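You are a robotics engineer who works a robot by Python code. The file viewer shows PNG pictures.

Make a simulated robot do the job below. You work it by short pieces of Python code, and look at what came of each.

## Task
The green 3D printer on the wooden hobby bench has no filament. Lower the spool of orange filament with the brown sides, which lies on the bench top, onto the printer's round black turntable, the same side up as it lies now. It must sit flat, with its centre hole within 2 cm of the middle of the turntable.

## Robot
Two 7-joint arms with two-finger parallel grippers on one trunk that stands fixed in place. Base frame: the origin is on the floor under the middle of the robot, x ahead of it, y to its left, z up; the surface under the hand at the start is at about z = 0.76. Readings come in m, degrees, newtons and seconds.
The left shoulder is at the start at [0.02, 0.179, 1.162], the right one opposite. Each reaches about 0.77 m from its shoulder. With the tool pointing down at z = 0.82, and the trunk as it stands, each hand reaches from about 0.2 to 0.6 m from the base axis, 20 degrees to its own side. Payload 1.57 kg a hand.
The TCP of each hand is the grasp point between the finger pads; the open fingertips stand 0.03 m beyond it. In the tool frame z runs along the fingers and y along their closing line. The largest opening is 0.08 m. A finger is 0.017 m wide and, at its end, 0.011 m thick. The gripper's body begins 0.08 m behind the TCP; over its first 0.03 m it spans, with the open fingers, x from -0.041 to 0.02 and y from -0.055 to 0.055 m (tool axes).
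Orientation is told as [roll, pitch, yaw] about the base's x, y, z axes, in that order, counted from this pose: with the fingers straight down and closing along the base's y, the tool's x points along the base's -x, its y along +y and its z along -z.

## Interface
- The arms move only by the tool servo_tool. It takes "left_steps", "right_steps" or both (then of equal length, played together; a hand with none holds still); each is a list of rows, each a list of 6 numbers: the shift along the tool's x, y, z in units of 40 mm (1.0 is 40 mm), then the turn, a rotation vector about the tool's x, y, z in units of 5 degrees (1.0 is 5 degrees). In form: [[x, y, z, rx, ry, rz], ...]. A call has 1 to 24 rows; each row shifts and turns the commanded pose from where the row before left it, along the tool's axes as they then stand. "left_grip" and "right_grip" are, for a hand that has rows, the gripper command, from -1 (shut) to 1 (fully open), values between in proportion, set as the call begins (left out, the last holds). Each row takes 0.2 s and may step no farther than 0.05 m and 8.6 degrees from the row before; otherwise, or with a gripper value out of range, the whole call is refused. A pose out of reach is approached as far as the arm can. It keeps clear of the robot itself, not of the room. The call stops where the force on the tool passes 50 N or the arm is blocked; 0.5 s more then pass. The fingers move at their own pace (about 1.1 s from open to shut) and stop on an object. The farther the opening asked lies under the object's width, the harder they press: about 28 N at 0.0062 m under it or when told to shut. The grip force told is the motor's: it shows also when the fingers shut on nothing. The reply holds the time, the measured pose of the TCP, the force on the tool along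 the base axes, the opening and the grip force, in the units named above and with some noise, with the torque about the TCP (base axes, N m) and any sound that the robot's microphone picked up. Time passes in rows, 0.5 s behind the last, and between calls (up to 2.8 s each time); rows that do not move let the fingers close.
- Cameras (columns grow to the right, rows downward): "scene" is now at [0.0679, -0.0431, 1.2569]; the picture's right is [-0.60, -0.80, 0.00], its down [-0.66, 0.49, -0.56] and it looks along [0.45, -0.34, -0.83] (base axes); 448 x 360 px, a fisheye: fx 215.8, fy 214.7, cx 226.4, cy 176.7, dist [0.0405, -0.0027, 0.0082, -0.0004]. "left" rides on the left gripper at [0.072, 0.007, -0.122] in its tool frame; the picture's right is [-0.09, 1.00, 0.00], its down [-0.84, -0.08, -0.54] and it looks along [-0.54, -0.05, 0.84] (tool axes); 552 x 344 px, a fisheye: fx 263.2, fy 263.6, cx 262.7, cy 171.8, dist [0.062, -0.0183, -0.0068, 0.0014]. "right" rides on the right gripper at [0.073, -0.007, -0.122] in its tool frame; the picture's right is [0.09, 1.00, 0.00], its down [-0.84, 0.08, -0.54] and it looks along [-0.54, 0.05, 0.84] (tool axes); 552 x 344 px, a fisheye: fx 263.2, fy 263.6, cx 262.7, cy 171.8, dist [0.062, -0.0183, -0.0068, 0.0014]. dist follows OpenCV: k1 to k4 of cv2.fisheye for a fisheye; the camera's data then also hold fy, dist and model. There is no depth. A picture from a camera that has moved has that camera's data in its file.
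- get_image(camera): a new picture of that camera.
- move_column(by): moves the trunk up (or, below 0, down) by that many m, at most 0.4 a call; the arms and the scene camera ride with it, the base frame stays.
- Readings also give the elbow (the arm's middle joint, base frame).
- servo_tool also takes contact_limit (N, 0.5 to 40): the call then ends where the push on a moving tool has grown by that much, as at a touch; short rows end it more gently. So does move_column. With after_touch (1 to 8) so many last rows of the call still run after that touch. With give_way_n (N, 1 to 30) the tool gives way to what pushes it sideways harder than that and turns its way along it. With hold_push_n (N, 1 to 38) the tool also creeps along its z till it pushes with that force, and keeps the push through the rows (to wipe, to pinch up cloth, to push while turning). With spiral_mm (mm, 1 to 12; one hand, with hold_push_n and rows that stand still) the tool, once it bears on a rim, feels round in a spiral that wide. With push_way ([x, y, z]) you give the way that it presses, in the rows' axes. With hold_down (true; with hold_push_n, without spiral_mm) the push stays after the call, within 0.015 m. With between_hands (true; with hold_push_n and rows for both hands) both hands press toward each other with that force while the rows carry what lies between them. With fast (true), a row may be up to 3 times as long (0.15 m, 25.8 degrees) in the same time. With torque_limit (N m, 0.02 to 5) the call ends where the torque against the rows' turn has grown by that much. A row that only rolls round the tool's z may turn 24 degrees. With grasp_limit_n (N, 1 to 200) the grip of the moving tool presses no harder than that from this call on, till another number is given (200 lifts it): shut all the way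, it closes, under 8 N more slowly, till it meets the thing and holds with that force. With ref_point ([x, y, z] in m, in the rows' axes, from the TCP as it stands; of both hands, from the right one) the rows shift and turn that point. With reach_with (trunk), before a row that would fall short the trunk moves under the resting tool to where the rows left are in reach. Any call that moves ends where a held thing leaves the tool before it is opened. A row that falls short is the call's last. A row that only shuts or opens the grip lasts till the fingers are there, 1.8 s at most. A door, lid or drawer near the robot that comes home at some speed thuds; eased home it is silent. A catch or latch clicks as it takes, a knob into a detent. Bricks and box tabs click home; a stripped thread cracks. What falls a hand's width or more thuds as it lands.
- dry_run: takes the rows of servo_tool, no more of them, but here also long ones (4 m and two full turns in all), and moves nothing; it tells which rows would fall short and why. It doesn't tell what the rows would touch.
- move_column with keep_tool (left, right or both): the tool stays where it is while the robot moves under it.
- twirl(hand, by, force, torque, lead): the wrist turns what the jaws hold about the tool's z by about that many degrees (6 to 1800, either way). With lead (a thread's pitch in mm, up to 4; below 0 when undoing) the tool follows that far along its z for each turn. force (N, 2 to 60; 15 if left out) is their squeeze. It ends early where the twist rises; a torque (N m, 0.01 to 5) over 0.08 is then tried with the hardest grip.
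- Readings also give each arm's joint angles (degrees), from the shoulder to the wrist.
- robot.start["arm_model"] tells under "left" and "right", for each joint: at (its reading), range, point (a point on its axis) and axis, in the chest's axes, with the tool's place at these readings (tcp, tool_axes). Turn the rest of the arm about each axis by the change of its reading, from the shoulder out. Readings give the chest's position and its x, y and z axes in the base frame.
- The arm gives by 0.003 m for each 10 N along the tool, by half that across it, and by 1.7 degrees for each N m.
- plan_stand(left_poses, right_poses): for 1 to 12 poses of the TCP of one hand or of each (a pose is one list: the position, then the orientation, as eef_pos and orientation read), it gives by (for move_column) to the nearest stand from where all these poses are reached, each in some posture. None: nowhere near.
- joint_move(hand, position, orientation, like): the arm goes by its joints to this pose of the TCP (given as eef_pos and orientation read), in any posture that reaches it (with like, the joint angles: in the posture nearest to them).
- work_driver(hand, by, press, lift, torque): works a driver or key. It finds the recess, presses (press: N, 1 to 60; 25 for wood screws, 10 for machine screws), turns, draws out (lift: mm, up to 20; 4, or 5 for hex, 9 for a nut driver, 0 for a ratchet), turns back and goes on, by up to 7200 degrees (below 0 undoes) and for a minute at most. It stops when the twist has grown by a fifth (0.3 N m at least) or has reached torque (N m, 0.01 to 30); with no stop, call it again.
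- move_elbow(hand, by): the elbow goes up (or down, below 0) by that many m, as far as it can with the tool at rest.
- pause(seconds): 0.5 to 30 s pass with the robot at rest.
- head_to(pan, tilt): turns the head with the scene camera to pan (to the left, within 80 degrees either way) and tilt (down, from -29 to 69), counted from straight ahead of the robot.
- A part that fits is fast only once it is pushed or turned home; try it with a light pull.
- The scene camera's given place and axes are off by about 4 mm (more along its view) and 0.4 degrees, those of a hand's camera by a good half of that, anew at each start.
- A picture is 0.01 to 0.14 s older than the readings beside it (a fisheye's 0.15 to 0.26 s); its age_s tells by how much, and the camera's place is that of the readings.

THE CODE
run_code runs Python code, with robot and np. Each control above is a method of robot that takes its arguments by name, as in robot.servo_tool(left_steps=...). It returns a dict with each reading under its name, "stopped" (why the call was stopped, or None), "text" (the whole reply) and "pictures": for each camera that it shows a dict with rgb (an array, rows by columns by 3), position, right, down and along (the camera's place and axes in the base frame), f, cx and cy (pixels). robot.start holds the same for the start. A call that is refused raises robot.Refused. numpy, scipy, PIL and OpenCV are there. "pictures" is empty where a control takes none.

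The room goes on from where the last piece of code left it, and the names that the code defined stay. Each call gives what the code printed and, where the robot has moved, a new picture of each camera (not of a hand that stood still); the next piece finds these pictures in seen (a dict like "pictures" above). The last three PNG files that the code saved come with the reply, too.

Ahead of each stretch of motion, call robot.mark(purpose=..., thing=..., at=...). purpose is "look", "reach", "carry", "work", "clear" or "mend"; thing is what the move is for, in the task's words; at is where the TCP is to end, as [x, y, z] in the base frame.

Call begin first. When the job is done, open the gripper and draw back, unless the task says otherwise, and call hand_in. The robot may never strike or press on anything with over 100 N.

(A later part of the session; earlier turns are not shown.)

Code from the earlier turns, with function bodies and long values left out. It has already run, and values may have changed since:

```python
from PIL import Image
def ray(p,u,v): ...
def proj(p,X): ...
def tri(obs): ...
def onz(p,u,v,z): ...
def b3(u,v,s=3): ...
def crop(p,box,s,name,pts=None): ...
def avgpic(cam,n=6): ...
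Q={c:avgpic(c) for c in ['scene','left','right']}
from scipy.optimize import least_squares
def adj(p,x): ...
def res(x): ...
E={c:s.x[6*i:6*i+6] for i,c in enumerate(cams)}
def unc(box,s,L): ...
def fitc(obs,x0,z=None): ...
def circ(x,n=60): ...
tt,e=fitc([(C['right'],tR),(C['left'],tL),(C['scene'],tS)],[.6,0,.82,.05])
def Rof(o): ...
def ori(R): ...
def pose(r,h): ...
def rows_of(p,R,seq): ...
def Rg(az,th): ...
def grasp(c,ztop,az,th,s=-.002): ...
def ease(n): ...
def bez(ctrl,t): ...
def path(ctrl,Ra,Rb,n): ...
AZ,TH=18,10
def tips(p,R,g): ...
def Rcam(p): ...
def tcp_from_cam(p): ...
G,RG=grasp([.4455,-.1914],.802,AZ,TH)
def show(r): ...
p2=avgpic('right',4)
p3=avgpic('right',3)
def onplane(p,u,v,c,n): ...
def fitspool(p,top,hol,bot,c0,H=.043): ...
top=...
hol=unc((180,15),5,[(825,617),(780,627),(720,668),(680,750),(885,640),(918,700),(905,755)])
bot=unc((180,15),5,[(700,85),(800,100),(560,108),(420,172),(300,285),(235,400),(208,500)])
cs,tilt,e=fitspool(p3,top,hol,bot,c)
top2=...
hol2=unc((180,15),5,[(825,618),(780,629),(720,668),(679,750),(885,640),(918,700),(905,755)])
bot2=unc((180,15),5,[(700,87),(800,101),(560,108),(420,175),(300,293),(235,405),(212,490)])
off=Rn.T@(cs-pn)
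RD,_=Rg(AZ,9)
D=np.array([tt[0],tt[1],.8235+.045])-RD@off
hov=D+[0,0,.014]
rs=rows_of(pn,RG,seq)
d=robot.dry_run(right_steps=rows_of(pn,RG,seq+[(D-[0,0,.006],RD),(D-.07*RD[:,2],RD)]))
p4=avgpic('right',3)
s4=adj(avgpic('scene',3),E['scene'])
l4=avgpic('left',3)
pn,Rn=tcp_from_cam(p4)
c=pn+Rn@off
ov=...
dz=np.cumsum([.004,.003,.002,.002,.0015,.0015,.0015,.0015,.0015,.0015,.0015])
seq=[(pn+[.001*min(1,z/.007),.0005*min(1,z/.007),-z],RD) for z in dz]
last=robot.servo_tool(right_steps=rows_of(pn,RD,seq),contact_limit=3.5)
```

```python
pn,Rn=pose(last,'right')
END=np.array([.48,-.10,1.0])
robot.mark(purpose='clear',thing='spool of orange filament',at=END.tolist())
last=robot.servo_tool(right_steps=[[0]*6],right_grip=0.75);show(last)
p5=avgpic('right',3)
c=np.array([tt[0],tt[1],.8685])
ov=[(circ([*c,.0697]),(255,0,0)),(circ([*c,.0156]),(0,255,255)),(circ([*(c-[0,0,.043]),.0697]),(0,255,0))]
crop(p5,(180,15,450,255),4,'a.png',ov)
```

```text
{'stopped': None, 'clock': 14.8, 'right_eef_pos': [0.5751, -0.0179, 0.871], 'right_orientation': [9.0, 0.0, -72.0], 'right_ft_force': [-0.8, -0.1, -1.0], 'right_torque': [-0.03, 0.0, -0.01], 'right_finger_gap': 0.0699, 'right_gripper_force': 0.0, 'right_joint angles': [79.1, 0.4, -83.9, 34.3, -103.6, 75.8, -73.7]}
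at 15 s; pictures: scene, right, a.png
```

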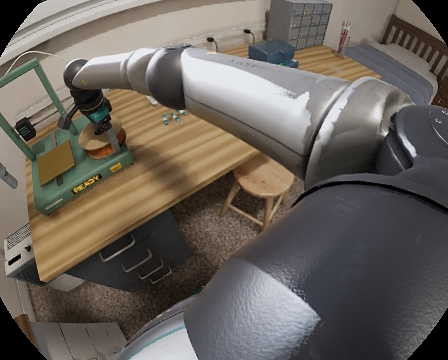

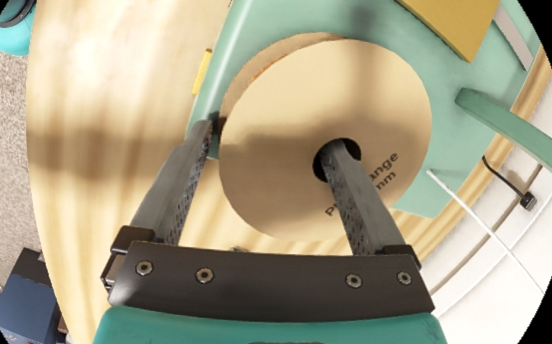

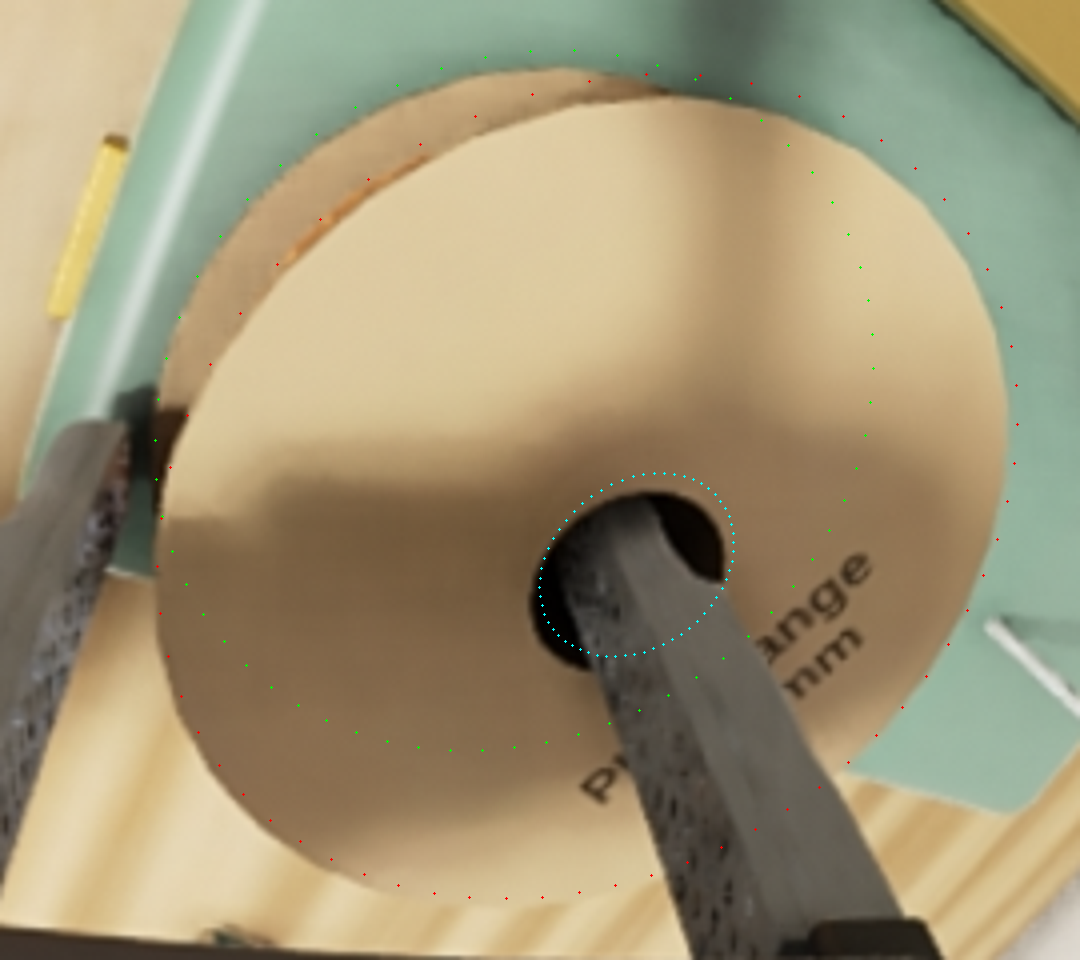

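```python
pn,Rn=tcp_from_cam(p5)
out=pn-.055*RD[:,2]
END=np.array([.48,-.09,.99])
s1=path([pn,out],RD,RD,5);s2_=path([out,out-.05*RD[:,2],END],RD,RD,7)
d=robot.dry_run(right_steps=rows_of(pn,RD,s1+s2_));print(d['text']);assert 'every row' in d['text']
robot.mark(purpose='clear',thing='spool of orange filament',at=END.tolist())
last=robot.servo_tool(right_steps=rows_of(pn,RD,s1));show(last)
if last['stopped'] is None and last['right_ft_force'][2]>-2.2:
    last=robot.servo_tool(right_steps=rows_of(out,RD,s2_),right_grip=1);print(last['text'])
p6=avgpic('right',3);s6=adj(avgpic('scene',4),E['scene'])
crop(p6,(290,0,500,170),5,'a.png',ov)
crop(s6,(60,90,160,200),9,'b.png',ov)
Image.fromarray(np.vstack([Q['scene']['rgb'][:230],s6['rgb'][:230]])).resize((1120,1150),Image.LANCZOS).save('c.png')
```

```text
every row is in reach
{'stopped': None, 'clock': 16.3, 'right_eef_pos': [0.5647, -0.0197, 0.926], 'right_orientation': [9.0, 0.0, -72.0], 'right_ft_force': [-0.3, 0.1, -0.3], 'right_torque': [-0.02, 0.0, 0.01], 'right_finger_gap': 0.0699, 'right_gripper_force': 0.1, 'right_joint angles': [84.0, 5.9, -82.9, 46.5, -102.2, 82.3, -67.6]}
clock: 18.1
left_eef_pos: [0.4101, 0.2195, 1.0403]
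left_orientation: [0.0, 0.0, -0.1]
left_ft_force: [0.3, 0.4, -0.1]
left_torque: [0.01, 0.02, -0.03]
left_finger_gap: 0.0799
left_gripper_force: 0.0
left_joint angles: [92.9, 53.0, -76.8, 100.7, -85.2, 104.9, -131.5]
left_elbow: [0.2162, 0.3944, 1.1805]
right_eef_pos: [0.4776, -0.091, 0.9903]
right_orientation: [9.0, 0.1, -72.1]
right_ft_force: [-0.1, -0.3, -0.4]
right_torque: [0.01, -0.01, 0.03]
right_finger_gap: 0.0801
right_gripper_force: 0.0
right_joint angles: [87.3, 32.2, -79.5, 90.4, -97.9, 92.1, -50.7]
right_elbow: [0.2767, -0.3107, 1.1544]
right joints allow a turn about the tool's z of: [230.0, -120.0]
trunk travel left (down, up): [-0.216, 0.354]
chest position: [0.0002, 0.0, 1.1609]
chest axes: [[1.0, 0.0, 0.0], [0.0, 1.0, 0.0], [0.0, 0.0, 1.0]]
head pan, tilt: [-36.6, 55.6]
at 18 s; pictures: scene, right, a.png, b.png, c.png
```

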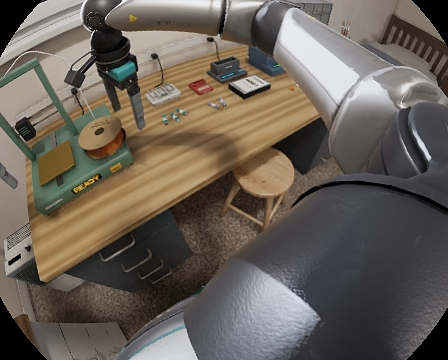

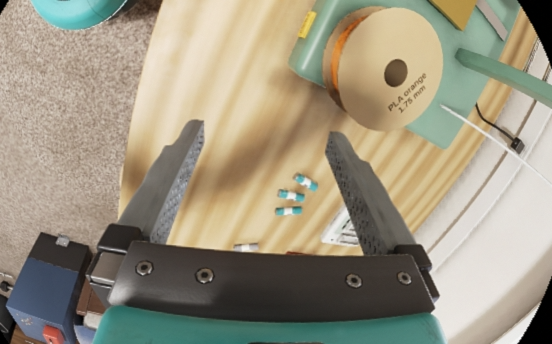

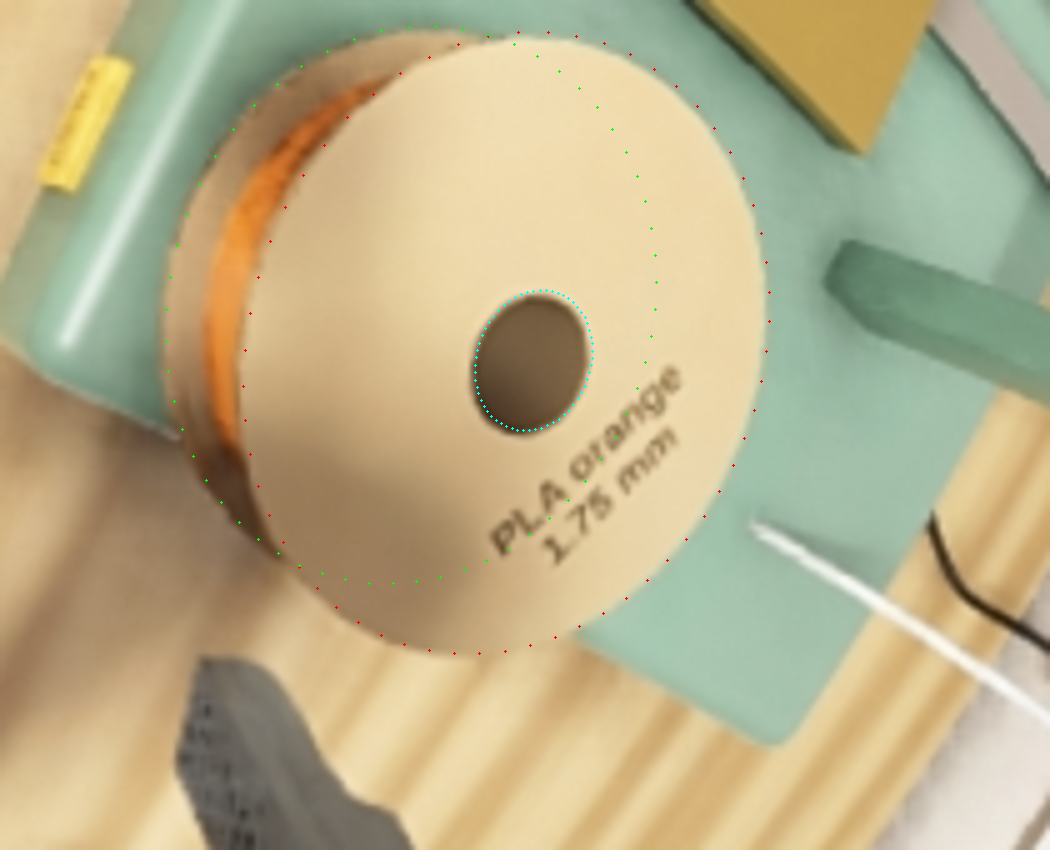

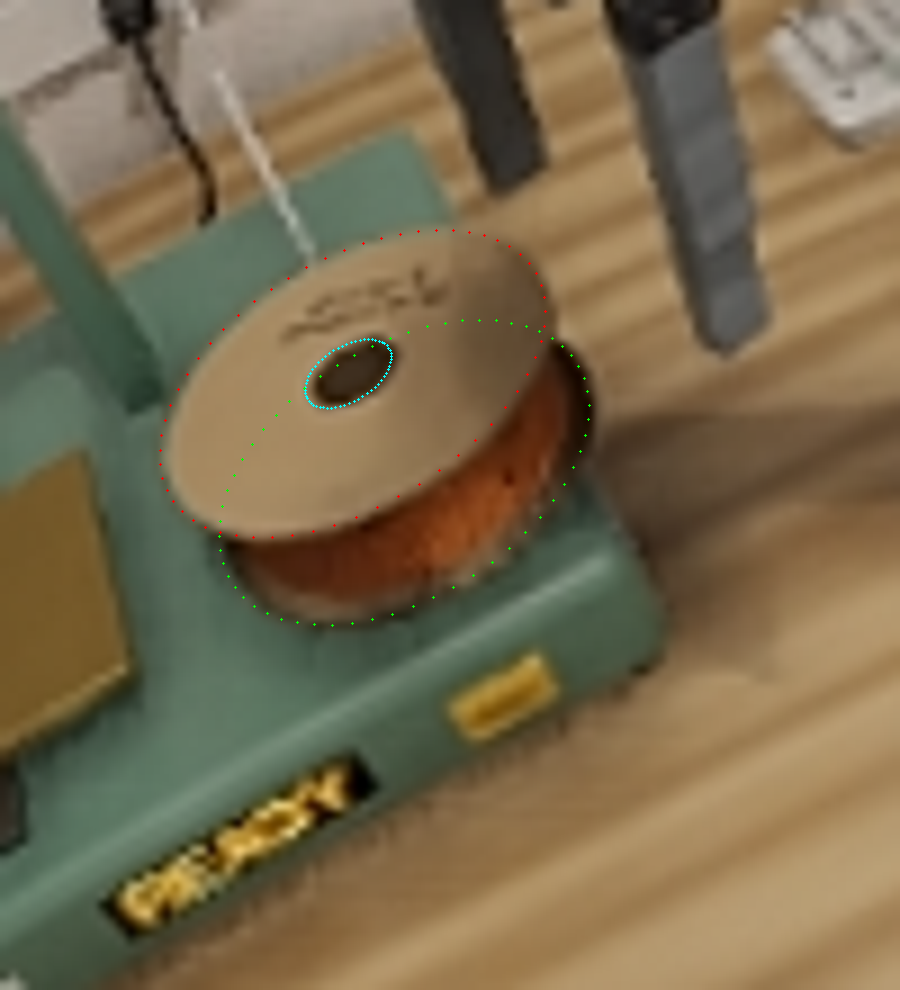

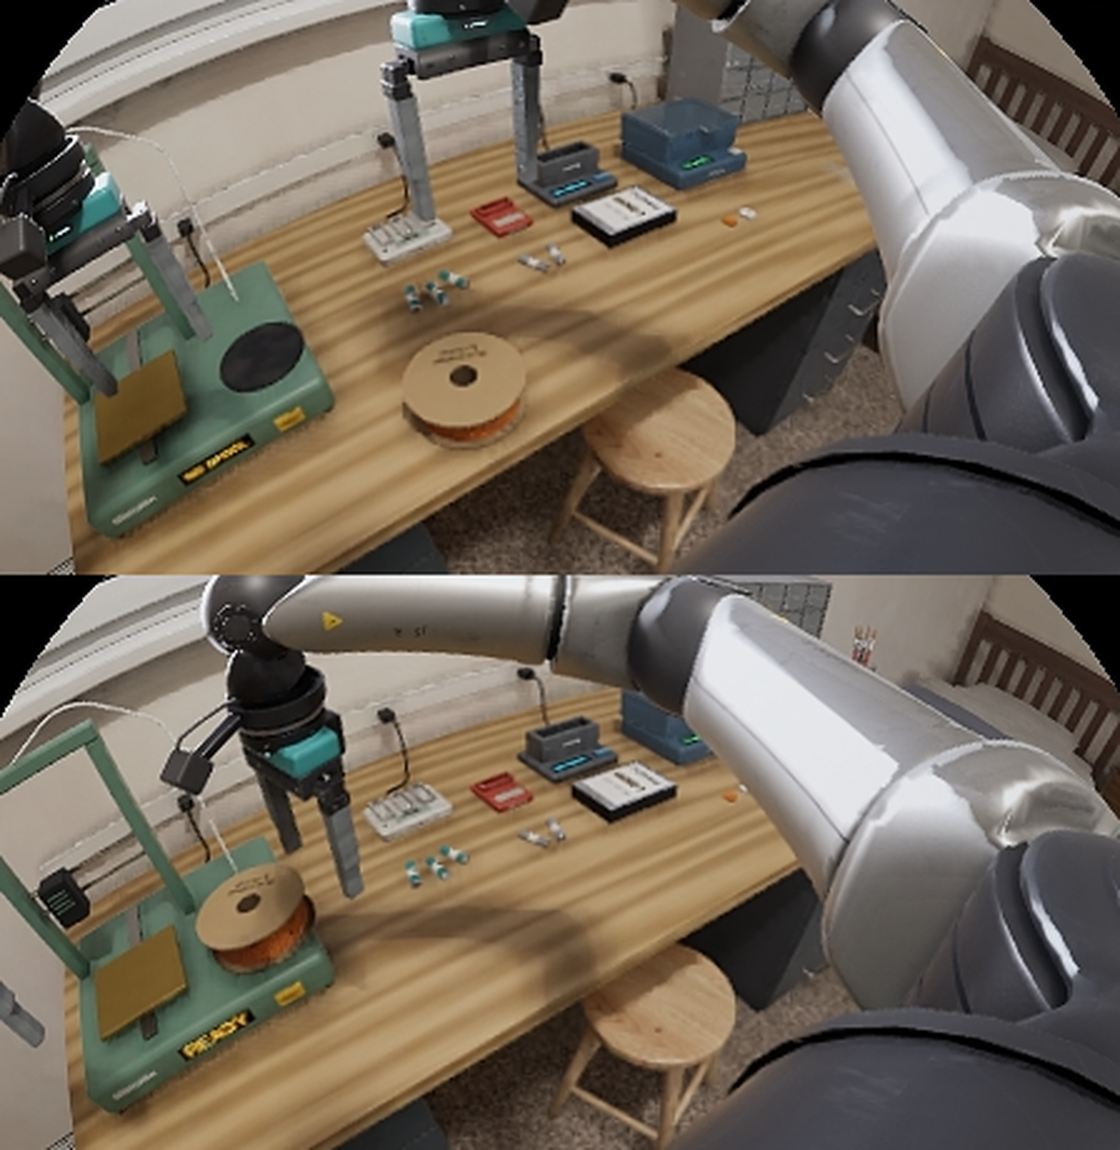

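Request:
hand_in()

```text
Handed in.
```

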